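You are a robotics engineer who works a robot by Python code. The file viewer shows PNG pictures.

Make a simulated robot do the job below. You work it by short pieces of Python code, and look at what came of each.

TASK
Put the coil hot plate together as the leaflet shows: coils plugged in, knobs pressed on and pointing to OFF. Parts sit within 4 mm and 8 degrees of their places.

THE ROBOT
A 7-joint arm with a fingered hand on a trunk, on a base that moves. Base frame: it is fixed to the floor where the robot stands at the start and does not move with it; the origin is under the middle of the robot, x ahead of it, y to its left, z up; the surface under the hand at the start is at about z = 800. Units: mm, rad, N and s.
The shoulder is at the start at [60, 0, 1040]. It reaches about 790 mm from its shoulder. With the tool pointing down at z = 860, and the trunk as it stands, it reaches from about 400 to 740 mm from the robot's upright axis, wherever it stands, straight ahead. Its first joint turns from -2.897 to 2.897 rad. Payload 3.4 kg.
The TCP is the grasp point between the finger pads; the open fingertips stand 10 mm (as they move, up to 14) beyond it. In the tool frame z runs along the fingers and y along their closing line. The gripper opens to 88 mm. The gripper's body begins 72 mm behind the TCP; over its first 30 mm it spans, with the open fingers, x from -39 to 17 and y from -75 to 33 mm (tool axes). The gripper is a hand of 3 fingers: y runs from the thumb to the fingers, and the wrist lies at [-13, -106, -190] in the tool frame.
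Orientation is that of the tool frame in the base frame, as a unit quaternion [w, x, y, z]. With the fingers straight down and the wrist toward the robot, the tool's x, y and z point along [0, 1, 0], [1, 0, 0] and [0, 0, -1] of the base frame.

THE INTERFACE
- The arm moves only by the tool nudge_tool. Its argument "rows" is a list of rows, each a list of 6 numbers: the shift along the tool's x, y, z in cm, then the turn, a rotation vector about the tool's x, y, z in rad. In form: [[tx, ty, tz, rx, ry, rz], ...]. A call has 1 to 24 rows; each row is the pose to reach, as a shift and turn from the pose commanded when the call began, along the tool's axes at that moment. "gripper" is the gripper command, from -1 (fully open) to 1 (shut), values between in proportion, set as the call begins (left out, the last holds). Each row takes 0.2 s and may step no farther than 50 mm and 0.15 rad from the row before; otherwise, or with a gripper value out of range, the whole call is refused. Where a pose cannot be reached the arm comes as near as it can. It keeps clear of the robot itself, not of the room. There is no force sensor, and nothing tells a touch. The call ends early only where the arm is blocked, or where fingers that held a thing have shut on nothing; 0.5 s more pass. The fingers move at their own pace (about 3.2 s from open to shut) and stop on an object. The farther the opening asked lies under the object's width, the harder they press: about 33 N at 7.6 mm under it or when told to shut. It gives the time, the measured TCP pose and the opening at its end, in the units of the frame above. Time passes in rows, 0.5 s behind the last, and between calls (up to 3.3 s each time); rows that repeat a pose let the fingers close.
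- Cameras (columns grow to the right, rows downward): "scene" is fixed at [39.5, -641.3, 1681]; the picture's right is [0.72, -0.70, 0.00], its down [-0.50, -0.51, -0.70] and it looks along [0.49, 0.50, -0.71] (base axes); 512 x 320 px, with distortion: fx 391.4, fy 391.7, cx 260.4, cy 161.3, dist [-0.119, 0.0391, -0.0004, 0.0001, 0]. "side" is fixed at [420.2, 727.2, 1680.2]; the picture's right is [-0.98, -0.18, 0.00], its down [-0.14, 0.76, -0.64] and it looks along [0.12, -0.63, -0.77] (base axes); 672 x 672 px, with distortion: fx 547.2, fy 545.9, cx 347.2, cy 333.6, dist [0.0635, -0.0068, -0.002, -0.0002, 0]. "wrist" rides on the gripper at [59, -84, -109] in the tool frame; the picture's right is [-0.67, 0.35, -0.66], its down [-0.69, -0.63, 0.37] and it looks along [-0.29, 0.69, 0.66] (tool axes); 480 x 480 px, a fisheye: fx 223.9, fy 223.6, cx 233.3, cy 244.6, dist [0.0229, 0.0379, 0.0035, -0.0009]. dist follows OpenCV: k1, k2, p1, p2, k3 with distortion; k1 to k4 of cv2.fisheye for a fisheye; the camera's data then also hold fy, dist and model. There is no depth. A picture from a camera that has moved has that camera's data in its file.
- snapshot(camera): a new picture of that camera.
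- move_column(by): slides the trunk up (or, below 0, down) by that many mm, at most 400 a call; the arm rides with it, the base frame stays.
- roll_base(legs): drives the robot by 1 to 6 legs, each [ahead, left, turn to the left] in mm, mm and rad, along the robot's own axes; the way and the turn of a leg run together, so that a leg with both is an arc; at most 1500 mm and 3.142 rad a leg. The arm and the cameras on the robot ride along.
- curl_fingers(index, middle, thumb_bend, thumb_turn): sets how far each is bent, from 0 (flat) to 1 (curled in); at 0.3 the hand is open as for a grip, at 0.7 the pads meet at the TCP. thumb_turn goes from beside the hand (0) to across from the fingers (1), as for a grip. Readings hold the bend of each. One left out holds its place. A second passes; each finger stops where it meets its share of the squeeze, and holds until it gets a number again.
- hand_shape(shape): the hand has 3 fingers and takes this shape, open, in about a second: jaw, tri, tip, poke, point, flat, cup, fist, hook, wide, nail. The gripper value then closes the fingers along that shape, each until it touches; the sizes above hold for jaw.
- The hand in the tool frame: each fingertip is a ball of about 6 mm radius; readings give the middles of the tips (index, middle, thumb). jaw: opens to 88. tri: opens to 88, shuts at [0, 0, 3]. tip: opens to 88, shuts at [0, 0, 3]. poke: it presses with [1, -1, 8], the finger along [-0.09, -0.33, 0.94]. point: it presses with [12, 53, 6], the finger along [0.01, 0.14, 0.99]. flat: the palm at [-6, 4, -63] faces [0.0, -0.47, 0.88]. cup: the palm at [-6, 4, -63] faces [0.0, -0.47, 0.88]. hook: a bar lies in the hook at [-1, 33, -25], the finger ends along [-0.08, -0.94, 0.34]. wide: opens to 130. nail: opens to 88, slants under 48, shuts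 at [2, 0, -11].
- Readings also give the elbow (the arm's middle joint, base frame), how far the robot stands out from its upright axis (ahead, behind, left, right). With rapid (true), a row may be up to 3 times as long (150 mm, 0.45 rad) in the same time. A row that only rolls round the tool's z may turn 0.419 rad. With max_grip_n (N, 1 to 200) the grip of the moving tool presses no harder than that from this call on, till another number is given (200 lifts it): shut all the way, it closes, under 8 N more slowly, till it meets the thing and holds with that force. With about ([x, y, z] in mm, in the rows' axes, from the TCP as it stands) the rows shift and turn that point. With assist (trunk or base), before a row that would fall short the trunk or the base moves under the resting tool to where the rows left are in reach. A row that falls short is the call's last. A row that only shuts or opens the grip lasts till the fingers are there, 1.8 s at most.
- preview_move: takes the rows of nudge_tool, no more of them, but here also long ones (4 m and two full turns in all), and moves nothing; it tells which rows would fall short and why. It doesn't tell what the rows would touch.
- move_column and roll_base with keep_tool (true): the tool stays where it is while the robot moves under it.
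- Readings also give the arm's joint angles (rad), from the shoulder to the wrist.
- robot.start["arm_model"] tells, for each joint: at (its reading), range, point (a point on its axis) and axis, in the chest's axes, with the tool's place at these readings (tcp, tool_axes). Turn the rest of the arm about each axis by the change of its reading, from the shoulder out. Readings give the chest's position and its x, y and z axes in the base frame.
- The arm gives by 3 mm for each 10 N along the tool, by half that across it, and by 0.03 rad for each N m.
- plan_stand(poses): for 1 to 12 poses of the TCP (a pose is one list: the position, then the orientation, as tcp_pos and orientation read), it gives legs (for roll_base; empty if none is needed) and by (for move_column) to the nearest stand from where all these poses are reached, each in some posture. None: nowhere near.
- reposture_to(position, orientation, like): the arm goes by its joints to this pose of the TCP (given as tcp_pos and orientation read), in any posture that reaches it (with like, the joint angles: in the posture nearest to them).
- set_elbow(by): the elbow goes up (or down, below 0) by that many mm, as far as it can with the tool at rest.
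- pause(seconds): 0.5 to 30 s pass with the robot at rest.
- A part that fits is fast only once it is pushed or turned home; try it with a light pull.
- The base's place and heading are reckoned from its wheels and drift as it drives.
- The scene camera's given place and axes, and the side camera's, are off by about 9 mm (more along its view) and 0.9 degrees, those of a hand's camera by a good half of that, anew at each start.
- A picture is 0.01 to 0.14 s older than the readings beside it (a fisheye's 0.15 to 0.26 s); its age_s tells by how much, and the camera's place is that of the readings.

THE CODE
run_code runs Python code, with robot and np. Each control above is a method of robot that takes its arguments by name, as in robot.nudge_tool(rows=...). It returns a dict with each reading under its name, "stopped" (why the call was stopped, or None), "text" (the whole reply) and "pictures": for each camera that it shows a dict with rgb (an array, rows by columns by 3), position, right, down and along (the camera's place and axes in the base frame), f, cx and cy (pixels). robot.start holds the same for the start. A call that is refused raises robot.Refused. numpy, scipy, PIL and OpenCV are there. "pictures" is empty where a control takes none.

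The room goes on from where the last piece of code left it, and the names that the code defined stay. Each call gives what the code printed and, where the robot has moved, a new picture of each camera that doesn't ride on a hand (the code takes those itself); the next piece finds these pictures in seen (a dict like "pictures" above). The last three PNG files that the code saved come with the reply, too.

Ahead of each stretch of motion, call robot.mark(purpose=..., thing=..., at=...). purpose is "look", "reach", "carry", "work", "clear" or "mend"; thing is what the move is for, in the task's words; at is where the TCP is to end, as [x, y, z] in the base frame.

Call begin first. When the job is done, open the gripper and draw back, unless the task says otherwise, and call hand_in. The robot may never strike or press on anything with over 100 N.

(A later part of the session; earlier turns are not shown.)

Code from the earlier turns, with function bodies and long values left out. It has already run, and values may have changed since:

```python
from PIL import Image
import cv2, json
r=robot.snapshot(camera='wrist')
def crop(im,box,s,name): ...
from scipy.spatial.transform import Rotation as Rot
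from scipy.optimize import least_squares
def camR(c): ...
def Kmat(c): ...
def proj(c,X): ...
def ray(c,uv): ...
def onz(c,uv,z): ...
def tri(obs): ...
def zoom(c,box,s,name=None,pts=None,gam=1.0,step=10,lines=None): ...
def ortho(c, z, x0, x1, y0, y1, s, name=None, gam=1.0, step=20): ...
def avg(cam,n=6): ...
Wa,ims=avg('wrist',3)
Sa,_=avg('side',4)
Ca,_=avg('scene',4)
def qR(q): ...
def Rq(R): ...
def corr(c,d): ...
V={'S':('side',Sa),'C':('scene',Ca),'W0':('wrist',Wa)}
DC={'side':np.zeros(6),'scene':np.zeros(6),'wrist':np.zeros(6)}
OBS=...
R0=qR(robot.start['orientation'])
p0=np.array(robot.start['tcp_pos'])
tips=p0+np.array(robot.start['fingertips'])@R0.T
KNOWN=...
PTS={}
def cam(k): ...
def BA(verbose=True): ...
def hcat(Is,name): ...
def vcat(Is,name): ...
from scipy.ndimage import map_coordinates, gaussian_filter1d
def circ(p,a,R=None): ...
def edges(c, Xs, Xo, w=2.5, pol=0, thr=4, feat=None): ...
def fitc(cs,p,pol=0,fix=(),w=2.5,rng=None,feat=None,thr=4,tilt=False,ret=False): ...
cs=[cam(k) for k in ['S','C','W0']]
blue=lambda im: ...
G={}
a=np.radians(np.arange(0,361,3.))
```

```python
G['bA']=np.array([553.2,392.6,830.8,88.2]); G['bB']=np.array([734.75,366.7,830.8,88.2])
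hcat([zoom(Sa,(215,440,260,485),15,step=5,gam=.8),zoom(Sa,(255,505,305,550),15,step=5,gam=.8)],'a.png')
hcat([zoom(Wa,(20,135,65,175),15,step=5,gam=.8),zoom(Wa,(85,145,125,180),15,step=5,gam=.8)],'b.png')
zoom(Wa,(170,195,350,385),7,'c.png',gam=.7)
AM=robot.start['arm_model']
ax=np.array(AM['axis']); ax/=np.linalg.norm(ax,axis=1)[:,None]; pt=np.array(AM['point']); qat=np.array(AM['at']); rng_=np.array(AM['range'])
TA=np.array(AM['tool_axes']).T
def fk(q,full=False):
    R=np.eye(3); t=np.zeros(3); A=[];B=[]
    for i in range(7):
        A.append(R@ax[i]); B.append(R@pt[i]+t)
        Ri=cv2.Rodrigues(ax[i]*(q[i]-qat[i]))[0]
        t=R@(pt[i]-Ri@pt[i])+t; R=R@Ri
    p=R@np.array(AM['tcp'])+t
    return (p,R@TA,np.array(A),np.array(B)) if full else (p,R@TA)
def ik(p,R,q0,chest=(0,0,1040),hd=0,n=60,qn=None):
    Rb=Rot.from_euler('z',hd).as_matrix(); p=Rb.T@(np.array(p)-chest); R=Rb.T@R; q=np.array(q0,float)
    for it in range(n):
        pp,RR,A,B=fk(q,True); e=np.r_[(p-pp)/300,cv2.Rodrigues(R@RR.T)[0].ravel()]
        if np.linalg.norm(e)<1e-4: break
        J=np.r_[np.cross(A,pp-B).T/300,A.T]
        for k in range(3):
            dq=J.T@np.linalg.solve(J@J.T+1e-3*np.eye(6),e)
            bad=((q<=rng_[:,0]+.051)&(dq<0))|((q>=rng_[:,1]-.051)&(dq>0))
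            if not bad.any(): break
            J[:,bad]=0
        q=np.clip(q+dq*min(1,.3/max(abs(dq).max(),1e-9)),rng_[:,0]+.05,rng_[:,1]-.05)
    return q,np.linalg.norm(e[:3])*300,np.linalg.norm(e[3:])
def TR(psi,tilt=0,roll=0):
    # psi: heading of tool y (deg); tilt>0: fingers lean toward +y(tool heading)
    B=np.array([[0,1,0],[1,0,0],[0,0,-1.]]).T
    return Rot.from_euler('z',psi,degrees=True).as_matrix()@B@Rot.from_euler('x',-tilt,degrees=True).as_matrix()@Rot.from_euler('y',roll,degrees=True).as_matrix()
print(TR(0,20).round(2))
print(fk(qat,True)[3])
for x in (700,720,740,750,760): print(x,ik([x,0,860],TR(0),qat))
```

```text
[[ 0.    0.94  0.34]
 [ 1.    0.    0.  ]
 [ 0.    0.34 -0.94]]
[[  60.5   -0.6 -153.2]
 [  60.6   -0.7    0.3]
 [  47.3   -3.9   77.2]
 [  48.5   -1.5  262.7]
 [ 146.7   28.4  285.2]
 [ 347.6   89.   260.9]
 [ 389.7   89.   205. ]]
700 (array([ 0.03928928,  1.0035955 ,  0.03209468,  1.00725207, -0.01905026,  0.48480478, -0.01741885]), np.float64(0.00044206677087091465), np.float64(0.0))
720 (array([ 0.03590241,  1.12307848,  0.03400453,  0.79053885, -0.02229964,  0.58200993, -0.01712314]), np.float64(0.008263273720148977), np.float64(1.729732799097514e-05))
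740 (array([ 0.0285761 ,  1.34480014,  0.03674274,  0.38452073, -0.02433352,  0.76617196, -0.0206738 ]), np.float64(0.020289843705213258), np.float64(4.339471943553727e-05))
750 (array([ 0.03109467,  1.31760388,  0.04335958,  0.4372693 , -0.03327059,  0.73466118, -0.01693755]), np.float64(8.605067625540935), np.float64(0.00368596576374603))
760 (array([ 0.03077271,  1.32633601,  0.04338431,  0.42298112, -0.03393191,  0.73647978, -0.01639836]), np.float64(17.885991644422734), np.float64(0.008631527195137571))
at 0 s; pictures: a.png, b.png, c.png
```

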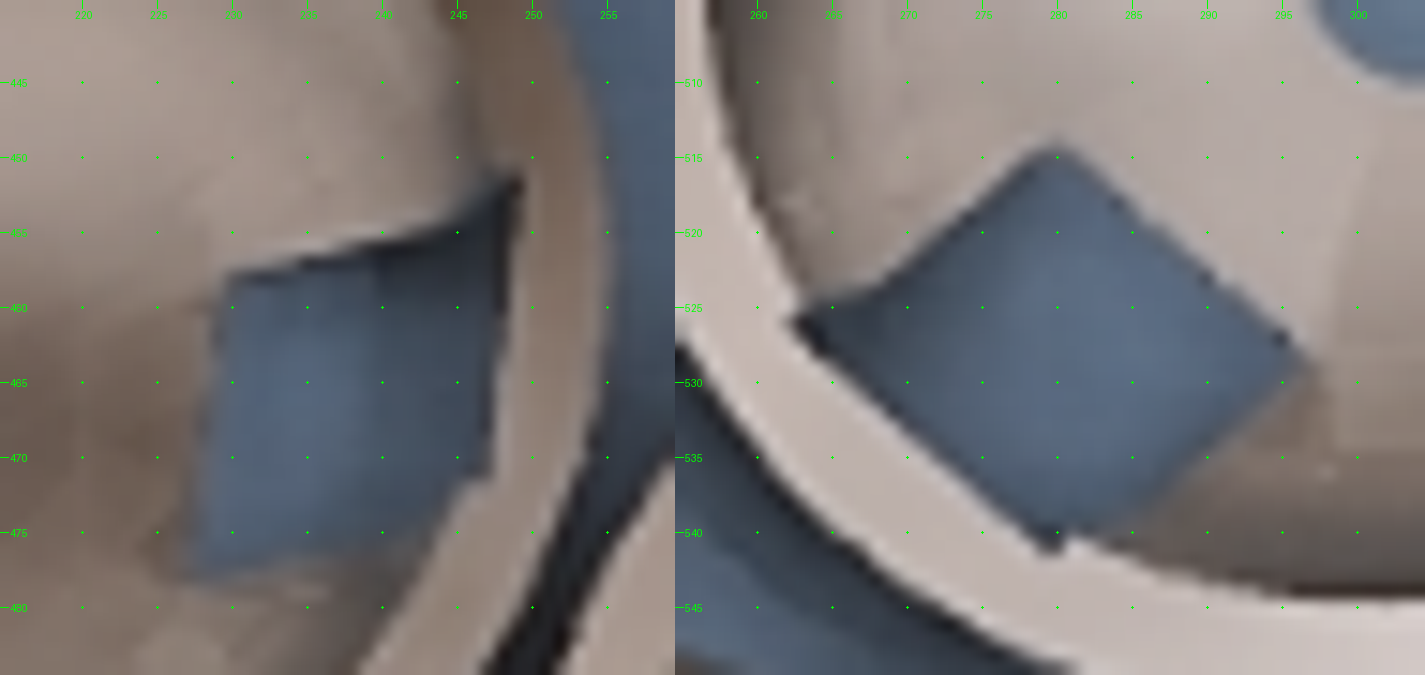

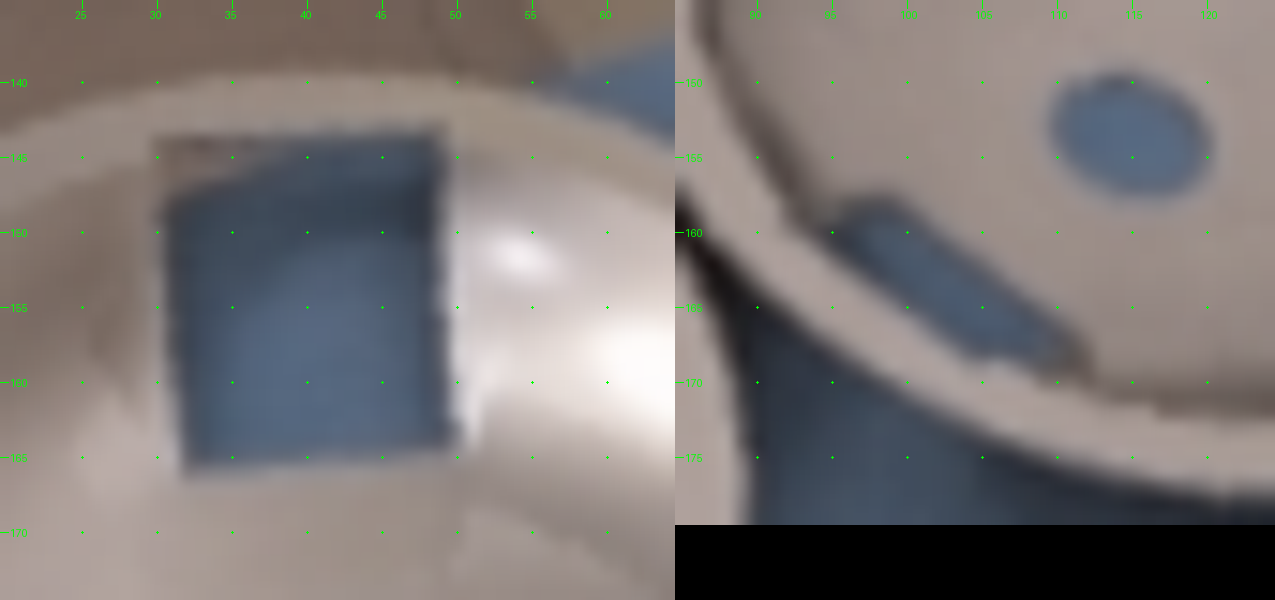

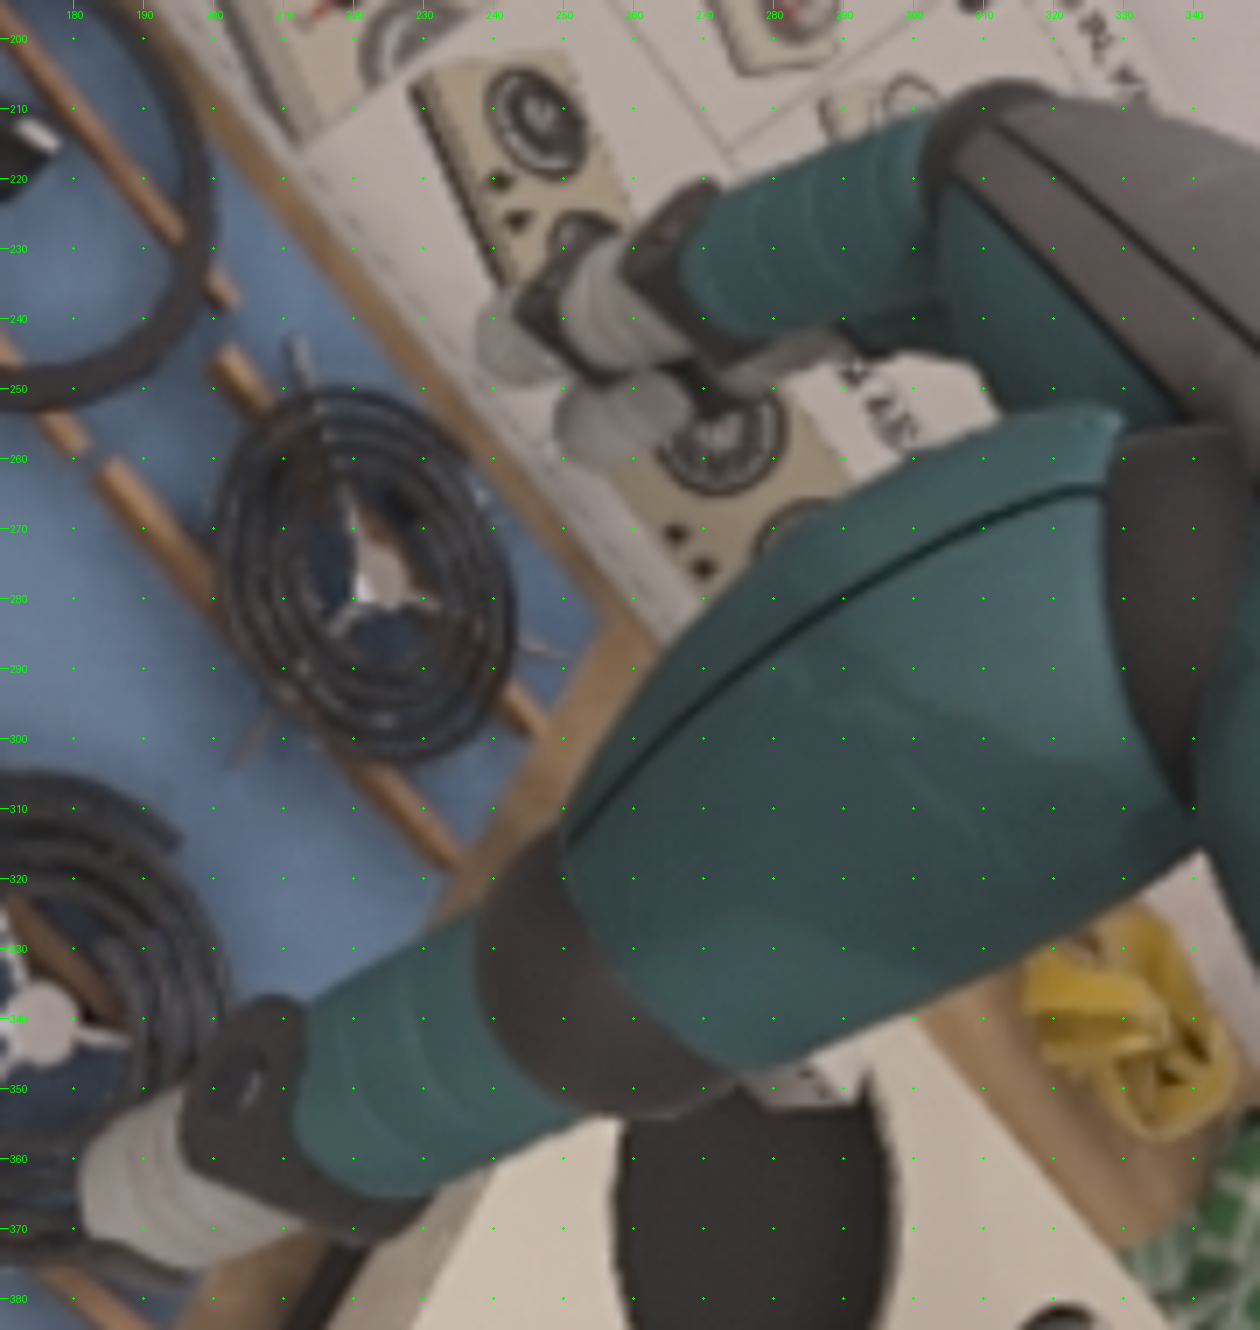

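```python
print([i['position'] for i in ims], r['tcp_pos'] if 'tcp_pos' in r else r.keys())
p0=np.array([452.3,102.8,1111.1])
tips=p0+np.array(robot.start['fingertips'])@R0.T
KNOWN=[('S',tips[0],(370.3,251.7),1.),('S',tips[2],(434.8,257.7),1.),('C',tips[1],(189.5,86.2),1.),('C',tips[2],(154.8,101.5),1.),
('W0',tips[0],(244.5,242.5),1.),('W0',tips[1],(255.7,255),1.),('W0',tips[2],(192.5,363.5),1.5)]
BA(False)
cs=[cam(k) for k in ['S','C','W0']]
def refit():
    d=PTS['holeA']-G['bA'][:3]+[0,0,23.7]
    G['bA']=fitc(cs,np.r_[G['bA'][:3]+d,88.2],pol=-1); G['bB']=fitc(cs,np.r_[G['bB'][:3]+d,88.2],pol=-1)
    G['rA']=fitc(cs,np.r_[G['rA'][:3]+d,94],pol=1); G['rB']=fitc(cs,np.r_[G['rB'][:3]+d,94],pol=1)
    G['wL']=fitc(cs[:3],np.r_[G['wL'][:3]+d,80],pol=1,rng=[(20,170),(140,300),(40,200)])
    G['wR']=fitc(cs[:3],np.r_[G['wR'][:3]+d,80],pol=1,rng=[(20,170),(120,280),(30,190)])
refit(); print(PTS['mat1'])
def win(c,b,o1,o2,i1,i2):
    O=onz(c,[o1,o2],b[2]+.3)-b[:3]; I=onz(c,[i1,i2],b[2]-23.4)-b[:3]
    an=np.degrees(np.arctan2(O.mean(0)[1],O.mean(0)[0])); R=Rot.from_euler('z',-an,degrees=True).as_matrix()
    print(an,(O@R.T).round(1).tolist(),(I@R.T).round(1).tolist()); return an
aA=win(cam('S'),G['bA'],(261.8,526),(279.6,542),(279.8,513.8),(297,528.8))
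win(cam('W0'),G['bA'],(49.4,142.7),(29.5,143.4),(50.2,164.3),(31.5,166.3))
aB=win(cam('S'),G['bB'],(249.7,450.5),(247.2,471.4),(229.4,457.5),(226.8,478.8))
c=cam('S'); u=np.array([np.cos(np.radians(aB)),np.sin(np.radians(aB)),0]); v=np.array([-u[1],u[0],0])
for uv in [(229.4,457.5),(235,456.5),(240,455.5),(243,454.8),(245,453.7),(246.5,452),(248,451)]:
    d=ray(c,uv)[0]; t=(18-(c['position']-G['bB'][:3])@v)/(d@v); X=c['position']+t*d-G['bB'][:3]; print(np.hypot(*X[:2]).round(1),X[2].round(1))
```

```text
[array([ 367.1,  162.8, 1219.2]), array([ 367.1,  162.8, 1219.2]), array([ 367.1,  162.8, 1219.2])] dict_keys(['stopped', 'text', 'taken', 'pictures'])
side [-2.5231  4.0129 -2.9312 -0.0051  0.0004 -0.0013]
scene [ 2.2465 -5.3421 -0.8101  0.0059  0.001  -0.0035]
wrist [ 2.992  -5.0625  5.813   0.0008 -0.0042  0.0029]
S [-0.2 -0. ]
S [ 0.3 -0.7]
C [0.6 1.4]
C [ 0.4 -0.2]
W0 [-0.1 -0.6]
W0 [ 0.1 -0.4]
W0 [-0.  0.]
[553.24 395.24 832.08  88.3 ] med 0.1 [120, 112, 97]
[734.83 369.45 832.11  88.28] med 0.1 [95, 106, 99]
[519.22 197.54 815.88  94.42] med 0.12 [102, 90, 108]
[709.42 169.98 816.06  94.32] med 0.17 [101, 92, 106]
[ 561.24 -245.95  869.23   80.5 ] med 0.1 [48, 54, 35]
[ 527.8  -479.06  869.19   80.61] med 0.2 [50, 53, 53]
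[465.415895   500.93660551 805.39634203]
61.717260982635416 [[76.8, -19.0, 0.3], [77.3, 19.0, 0.3]] [[40.4, -18.5, -23.4], [40.9, 19.3, -23.4]]
61.542336502561724 [[77.8, -19.7, 0.3], [77.8, 19.7, 0.3]] [[40.7, -18.6, -23.4], [39.5, 19.0, -23.4]]
-167.71057060816392 [[77.9, 18.9, 0.3], [77.0, -18.9, 0.3]] [[40.0, 19.2, -23.4], [39.9, -19.7, -23.4]]
44.3 -21.1
53.6 -18.1
62.1 -15.0
67.3 -12.8
71.1 -9.0
74.4 -3.0
77.3 0.5
at 0 s; pictures: none, as the robot has not moved
```

```python
HD=np.arctan2(*(G['wR'][:2]-G['wL'][:2])*[1,-1]); print(np.degrees(HD))
Rb=Rot.from_euler('z',HD).as_matrix()
def dirv(a): return np.array([np.cos(np.radians(a)),np.sin(np.radians(a)),0])
gA=G['bA'][:3]+82.7*dirv(61.7); gB=G['bB'][:3]+82.7*dirv(-167.7)
def follow(p1,psi1,ch,hd,q=qat,psi0=None):
    p0_,R0_=fk(q); Rh=Rot.from_euler('z',hd).as_matrix(); p0_=Rh@p0_+ch; y=(Rh@R0_)[:,1]
    if psi0 is None: psi0=np.degrees(np.arctan2(y[1],y[0]))
    for t in np.linspace(0,1,20):
        q,e,er=ik(p0_+(p1-p0_)*t,TR(psi0+(psi1-psi0)*t),q,ch,hd,n=25)
    return q.round(2),round(e,1),round(er,3)
for zc in (1040,1110):
  for a_,b_ in [(95,450),(95,550),(95,650),(110,600),(110,700)]:
    ch=Rb@[a_,b_,zc]
    print(zc,a_,b_,follow(gB,-167.7,ch,HD),follow(gB+[0,0,50],-167.7,ch,HD)[1:])
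for b_ in (40,80,120):
    ch=Rb@[95,b_,1040]
    print(b_,follow(gA,61.7,ch,HD),follow(G['wL'][:3]+82.7*dirv(-8.2),-8.2,ch,HD))
print(robot.plan_stand(poses=[list(gB)+Rq(TR(-167.7))])['text'])
```

```text
-8.164763245134543
1040 95 450 (array([-0.06,  1.08,  0.04,  0.96, -0.2 ,  1.73,  2.9 ]), np.float64(0.0), np.float64(0.0)) (np.float64(0.0), np.float64(0.0))
1040 95 550 (array([ 0.09,  1.09, -0.03,  0.94, -0.25,  1.69,  2.71]), np.float64(0.0), np.float64(0.0)) (np.float64(0.0), np.float64(0.0))
1040 95 650 (array([ 0.25,  1.22, -0.1 ,  0.7 , -0.29,  1.74,  2.5 ]), np.float64(0.0), np.float64(0.0)) (np.float64(0.0), np.float64(0.0))
1040 110 600 (array([ 0.17,  1.05, -0.07,  1.01, -0.28,  1.63,  2.63]), np.float64(0.0), np.float64(0.0)) (np.float64(0.0), np.float64(0.0))
1040 110 700 (array([ 0.34,  1.24, -0.13,  0.67, -0.31,  1.71,  2.41]), np.float64(0.0), np.float64(0.0)) (np.float64(0.0), np.float64(0.0))
1110 95 450 (array([-0.05,  1.25,  0.05,  0.89, -0.21,  1.63,  2.92]), np.float64(0.0), np.float64(0.0)) (np.float64(0.0), np.float64(0.0))
1110 95 550 (array([ 0.1 ,  1.26, -0.02,  0.87, -0.26,  1.6 ,  2.74]), np.float64(0.0), np.float64(0.0)) (np.float64(0.0), np.float64(0.0))
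1110 95 650 (array([ 0.26,  1.41, -0.08,  0.59, -0.3 ,  1.67,  2.54]), np.float64(0.0), np.float64(0.0)) (np.float64(0.0), np.float64(0.0))
1110 110 600 (array([ 0.18,  1.22, -0.05,  0.94, -0.29,  1.54,  2.67]), np.float64(0.0), np.float64(0.0)) (np.float64(0.0), np.float64(0.0))
1110 110 700 (array([ 0.35,  1.44, -0.1 ,  0.54, -0.32,  1.66,  2.45]), np.float64(0.0), np.float64(0.0)) (np.float64(0.0), np.float64(0.0))
40 (array([-0.6 ,  1.09,  0.52,  1.05, -0.36,  0.47, -0.23]), np.float64(0.0), np.float64(0.0)) (array([ 0.43,  0.71, -0.07,  1.5 ,  0.79,  0.46, -1.1 ]), np.float64(0.0), np.float64(0.0))
80 (array([-0.51,  0.97,  0.49,  1.29, -0.25,  0.37, -0.33]), np.float64(0.0), np.float64(0.0)) (array([ 0.46,  0.78, -0.14,  1.38,  0.84,  0.56, -1.16]), np.float64(0.0), np.float64(0.0))
120 (array([-0.42,  0.86,  0.48,  1.47, -0.08,  0.3 , -0.5 ]), np.float64(0.0), np.float64(0.0)) (array([ 0.49,  0.87, -0.21,  1.23,  0.88,  0.67, -1.19]), np.float64(0.0), np.float64(0.0))
legs: [[450.0, 750.0, 0.0]]
by: 0.0
at 0 s; pictures: scene, side
```

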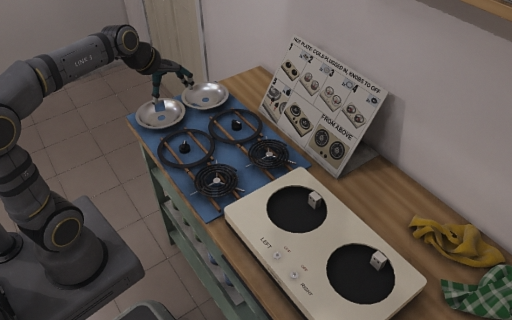

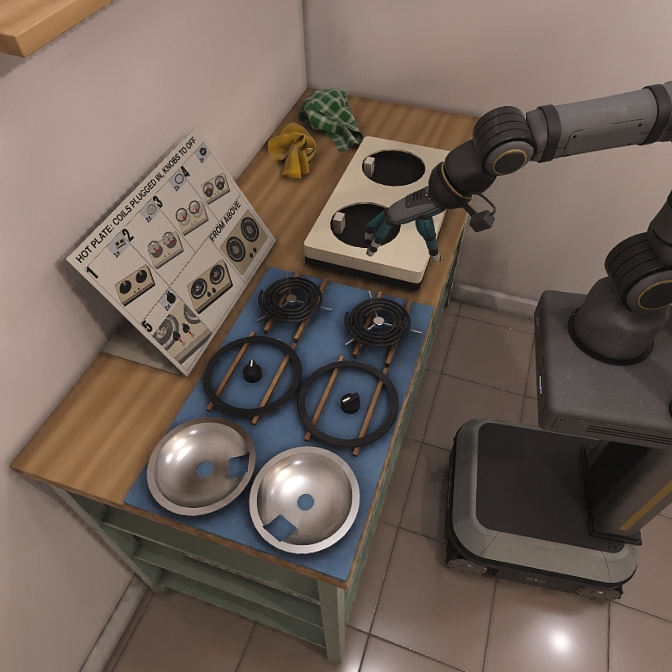

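```python
from scipy.spatial.transform import Slerp
class St: pass
st=St(); st.p=p0.copy(); st.R=TR(0); st.stand=0   # commanded pose in robot frame
STAND={0:np.zeros(3)}
def Rz(a): return Rot.from_euler('z',a).as_matrix()
def toW(p,R,s=None):
    b=STAND[st.stand] if s is None else s; return Rz(b[2])@p+[b[0],b[1],0],Rz(b[2])@R
def toB(p,R,s=None):
    b=STAND[st.stand] if s is None else s; return Rz(-b[2])@(np.array(p)-[b[0],b[1],0]),Rz(-b[2])@R
def cur(): return toW(st.p,st.R)
def gv(w): return float(np.clip(1-w/44,-1,1))
def path(wps,v=42,w=.125,blend=40,acc=3):
    Ps=[st.p]+[toB(*x)[0] for x in wps]; Rs=[st.R]+[toB(*x)[1] for x in wps]
    D=[];Q=[]
    for i in range(len(Ps)-1):
        L=max(np.linalg.norm(Ps[i+1]-Ps[i]),Rot.from_matrix(Rs[i].T@Rs[i+1]).magnitude()*v/w); n=max(int(L*2),4)
        t=np.linspace(0,1,n+1)[(1 if i else 0):]
        D.append(Ps[i]+np.outer(t,Ps[i+1]-Ps[i])); Q.append(Slerp([0,1],Rot.from_matrix([Rs[i],Rs[i+1]]))(t).as_quat())
    D=np.vstack(D); Q=np.vstack(Q)
    for i in range(1,len(Q)):
        if Q[i]@Q[i-1]<0: Q[i]*=-1
    Z=np.c_[D,Q]
    if len(wps)>1 and blend>0:
        k=min(int(blend*2),len(Z)-1); Zp=np.vstack([2*Z[0]-Z[k:0:-1],Z,2*Z[-1]-Z[-2:-k-2:-1]])
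        Z=np.stack([np.convolve(Zp[:,j],np.ones(2*k+1)/(2*k+1),'valid') for j in range(7)],1)
    D=Z[:,:3]; RR=Rot.from_quat(Z[:,3:])
    ds=np.maximum(np.linalg.norm(np.diff(D,axis=0),axis=1)/v,(RR[:-1].inv()*RR[1:]).magnitude()/w); s=np.r_[0,np.cumsum(ds)]
    n=1
    while True:
        sp=np.minimum(1,np.minimum(np.arange(1,n+1),np.arange(n,0,-1))/acc)
        if sp.sum()>=s[-1]: break
        n+=1
    ss=np.cumsum(sp)/sp.sum()*s[-1]
    Zs=np.stack([np.interp(ss,s,Z[:,j]) for j in range(7)],1); Zs[-1]=Z[-1]
    return [(z[:3],Rot.from_quat(z[3:]).as_matrix()) for z in Zs]
def mkrows(L): return [list(map(float,np.r_[st.R.T@(p-st.p)/10,Rot.from_matrix(st.R.T@R).as_rotvec()])) for p,R in L]
def meas(r):
    ca=np.array(r['chest axes']); hd=np.arctan2(ca[0][1],ca[0][0]); cp=r['chest position']
    return toB(np.array(r['tcp_pos']),qR(r['orientation']),[cp[0],cp[1],hd])
def rep(r):
    st.last=r; p,R=meas(r)
    print('t',r['time_s'],'stop',r['stopped'],'cmdW',cur()[0].round(1),'meas-cmd',(p-st.p).round(1),Rot.from_matrix(R@st.R.T).as_rotvec().round(3),'w',r['grip_width'],'tips',r['fingertips'],'q',r['joint angles'],'chest',r['chest position'])
def go(wps,width=None,hold=0,force=None,preview=False,**kw):
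    L=path(wps,**kw) if wps else []
    L+= [L[-1] if L else (st.p,st.R)]*hold
    if preview:
        idx=np.unique(np.linspace(0,len(L)-1,min(len(L),24)).round().astype(int))
        print(len(L),robot.preview_move(rows=mkrows([L[i] for i in idx]))['text']); return
    for i in range(0,len(L),24):
        a={}
        if width is not None and i==0: a['gripper']=gv(width)
        if force is not None and i==0: a['max_grip_n']=force
        r=robot.nudge_tool(rows=mkrows(L[i:i+24]),**a); st.p,st.R=L[i:i+24][-1]
        if r['stopped']: print(r['text']); break
    rep(r); return r
POSE={}
def look(name,n=3):
    c,_=avg('wrist',n); V[name]=('wrist',c); POSE[name]=dict(stand=st.stand,p=st.p.copy(),R=st.R.copy(),r={k:v for k,v in st.last.items() if k!='pictures'}); return c
s1=np.r_[(Rb@[90,70,0])[:2],HD]
tgt=toB(gA+[0,0,85],TR(61.7),s1)
go([tgt],preview=True)
robot.mark(purpose='reach',thing='drip bowl',at=[float(x) for x in gA])
r=go([tgt],width=34)
print(r['text'])
W1=look('W1'); print(W1['position'],st.p+st.R@[59,-84,-109])
S1,_=avg('side',2); C1,_=avg('scene',2)
zoom(W1,(0,0,480,480),2.5,'a.png',gam=.7,step=40)
u=proj(cam('S'),st.p).astype(int); zoom(S1,(u[0]-60,u[1]-110,u[0]+80,u[1]+30),8,'b.png',gam=.7,pts=proj(cam('S'),st.p+np.array(r['fingertips'])@st.R.T))
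u=proj(cam('C'),st.p).astype(int); zoom(C1,(u[0]-40,u[1]-60,u[0]+50,u[1]+20),12,'c.png',gam=.7,pts=proj(cam('C'),st.p+np.array(r['fingertips'])@st.R.T))
```

```text
13 every row is in reach
fingertips at the last pose, as now bent (base frame): [[443.0, 525.0, 915.0], [456.0, 521.0, 914.0], [413.0, 430.0, 916.0]]
t 3.3 stop None cmdW [430.  477.4 917.1] meas-cmd [-0.3 -0.8 -2. ] [ 0.003  0.004 -0.   ] w 33.0 tips [[4.5, 23.4, 3.6], [-9.2, 22.9, 2.8], [0.1, -24.5, 2.3]] q [-0.55, 0.846, 0.463, 1.178, -0.133, 0.572, -0.363] chest [-0.1, 1.0, 1040.7]
time_s: 3.3
tcp_pos: [429.6, 477.6, 915.1]
orientation: [-0.002, 0.175, 0.985, 0.001]
grip_width: 33.0
shape: jaw
bend: [0.54, 0.55, 0.56, 1.0]
fingertips: [[4.5, 23.4, 3.6], [-9.2, 22.9, 2.8], [0.1, -24.5, 2.3]]
joint angles: [-0.55, 0.846, 0.463, 1.178, -0.133, 0.572, -0.363]
elbow: [234.8, 127.2, 1186.5]
joints allow a turn about the tool's z of: [1.571, -0.698]
trunk travel left (down, up): [-513.0, 77.0]
robot x, y, heading: [-0.7, -3.0, 0.001]
stands out: [471.0, 245.0, 528.0, 236.0]
chest position: [-0.1, 1.0, 1040.7]
chest axes: [[1.0, 0.0, 0.0002], [0.0, 1.0, -0.0012], [-0.0002, 0.0012, 1.0]]
[ 347.5  420.4 1025. ] [ 345.65693535  418.89175981 1026.0770582 ]
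at 3 s; pictures: scene, side, a.png, b.png, c.png
```

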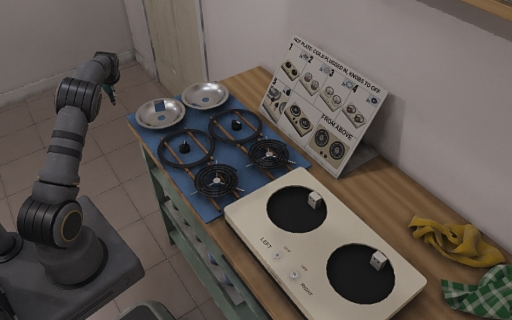

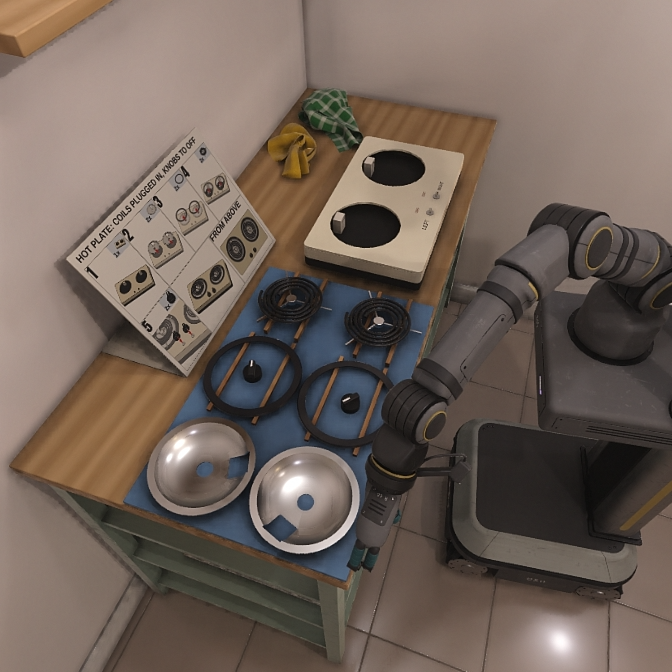

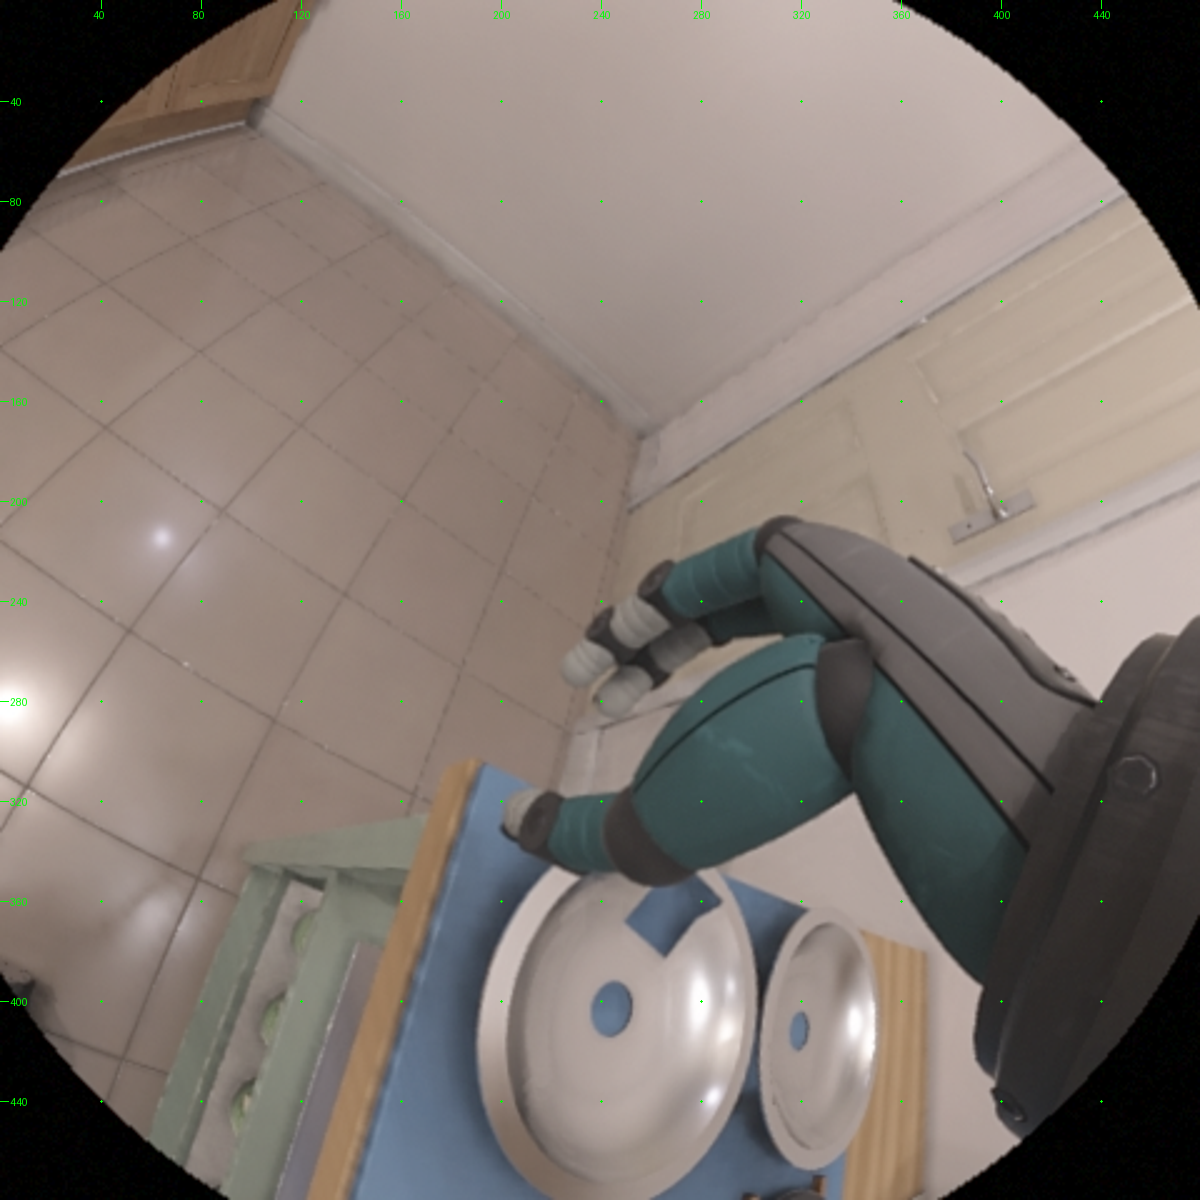

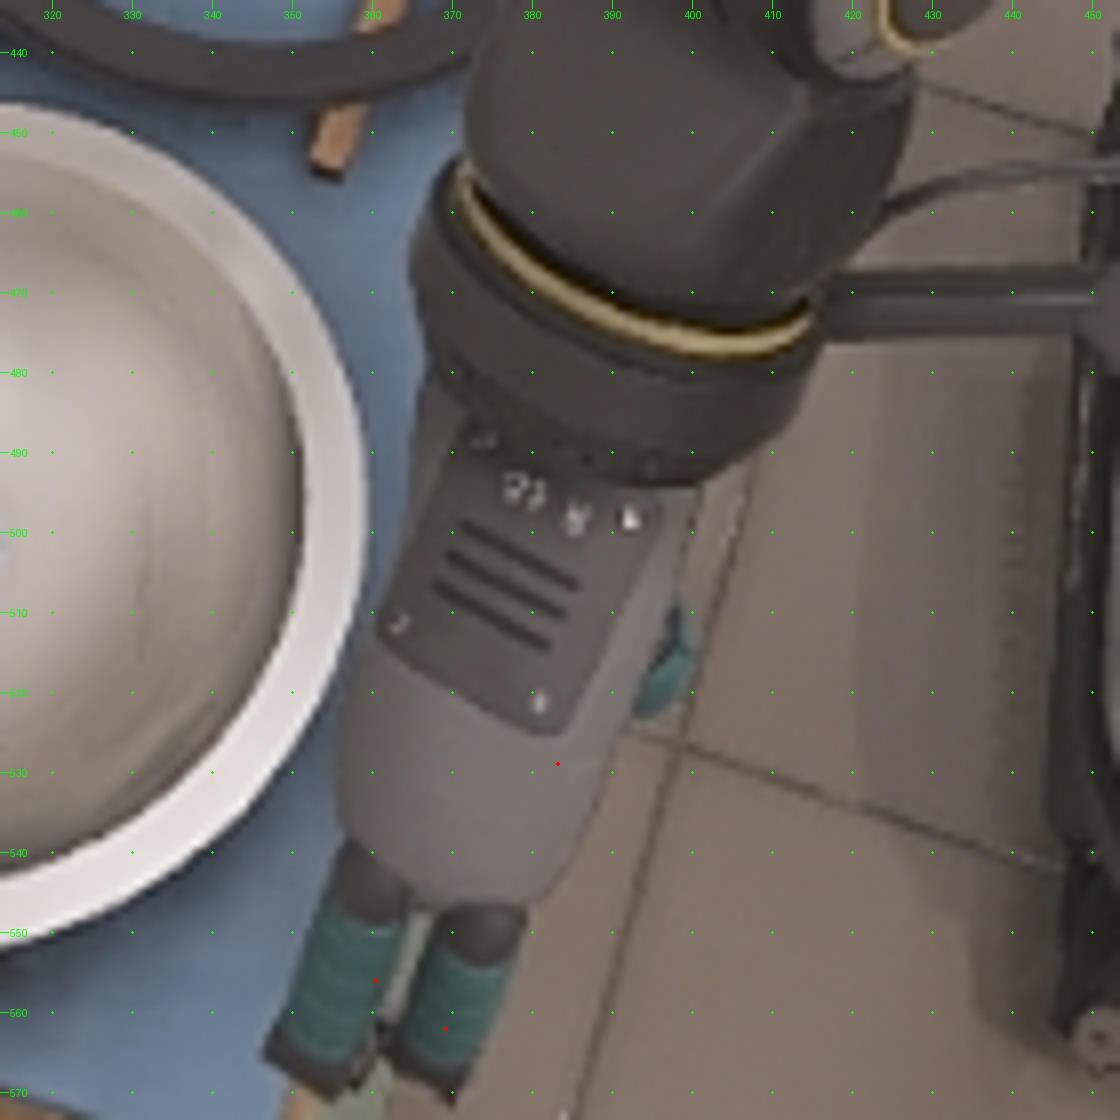

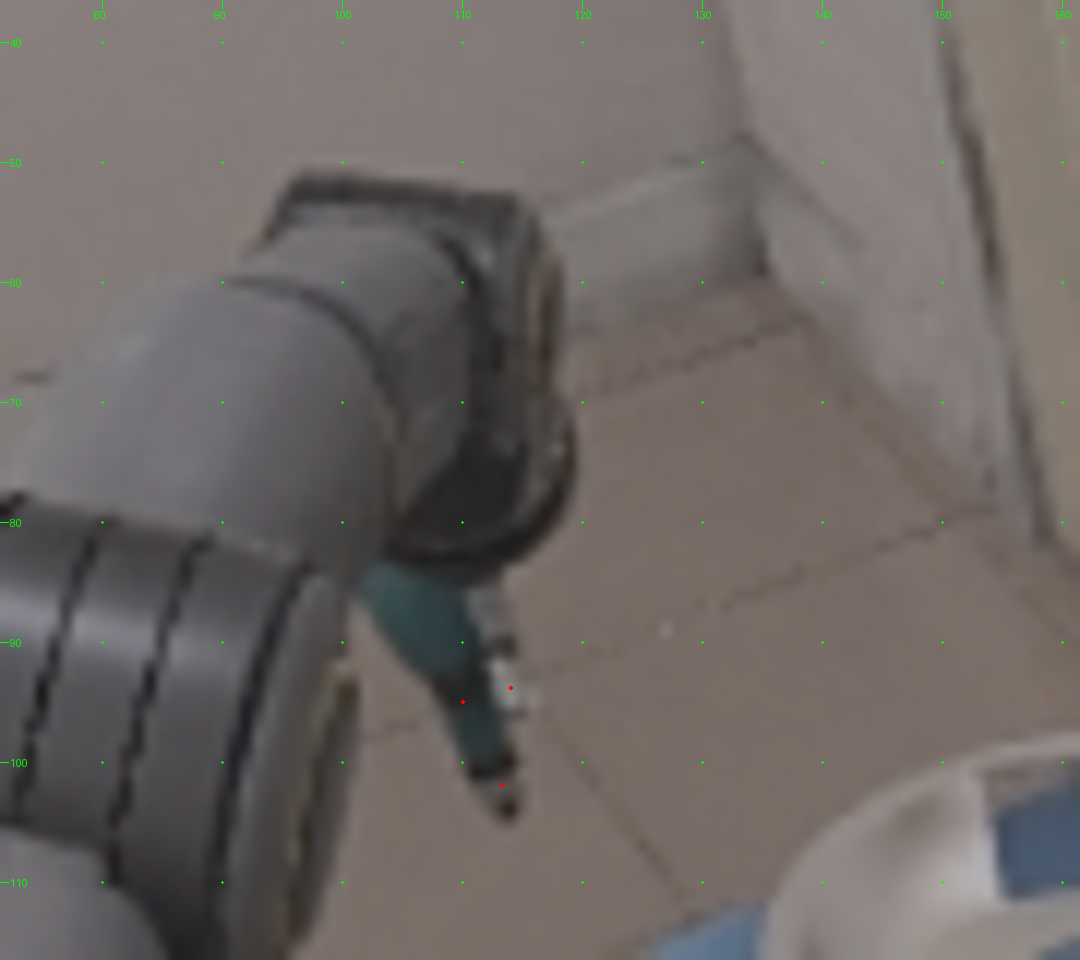

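```python
M_R=TR(0).T@camR(Wa).T   # columns: right,down,along in tool
M_R2=POSE['W1']['R'].T@camR(W1).T
print(Rot.from_matrix(M_R.T@M_R2).as_rotvec())
M_R=Rot.from_matrix([M_R,M_R2]).mean().as_matrix(); M_p=np.array([59.,-84,-109])
POSE['W0']=dict(stand=0,p=p0.copy(),R=TR(0),r={k:v for k,v in robot.start.items() if k!='pictures'})
DV={}
def toolpose(k,dv=None,s=None):
    P_=POSE[k]; dv=DV.get(k,np.zeros(6)) if dv is None else dv
    return toW(P_['p']+dv[:3],Rot.from_rotvec(dv[3:]).as_matrix()@P_['R'],STAND[P_['stand']] if s is None else s)
def wcam(c,p,R,d=None):
    c=dict(c); c['position']=p+R@M_p; c['right'],c['down'],c['along']=(R@M_R).T
    return corr(c,DC['wrist'] if d is None else d)
def cam(k):
    if V[k][0]=='wrist': return wcam(V[k][1],*toolpose(k))
    return corr(V[k][1],DC[V[k][0]])
def tcam(k): return wcam(V[k][1],np.zeros(3),np.eye(3))
V['S1']=('side',S1); V['C1']=('scene',C1)
a=np.radians(np.arange(0,361,4.))
c=cam('W1')
zoom(c,(170,290,380,480),7,'a.png',gam=.7,pts=np.vstack([proj(c,circ(G[k],a)) for k in ['bA','bB']]+[proj(c,[PTS[k] for k in PTS])]))
zoom(c,(190,220,290,350),10,'b.png',gam=.7,pts=proj(tcam('W1'),r['fingertips']))
zoom(cam('S1'),(400,160,470,240),14,'c.png',gam=1,step=5)
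```

```text
[ 0.00091922 -0.0012579   0.00575211]
at 3 s; pictures: a.png, b.png, c.png
```

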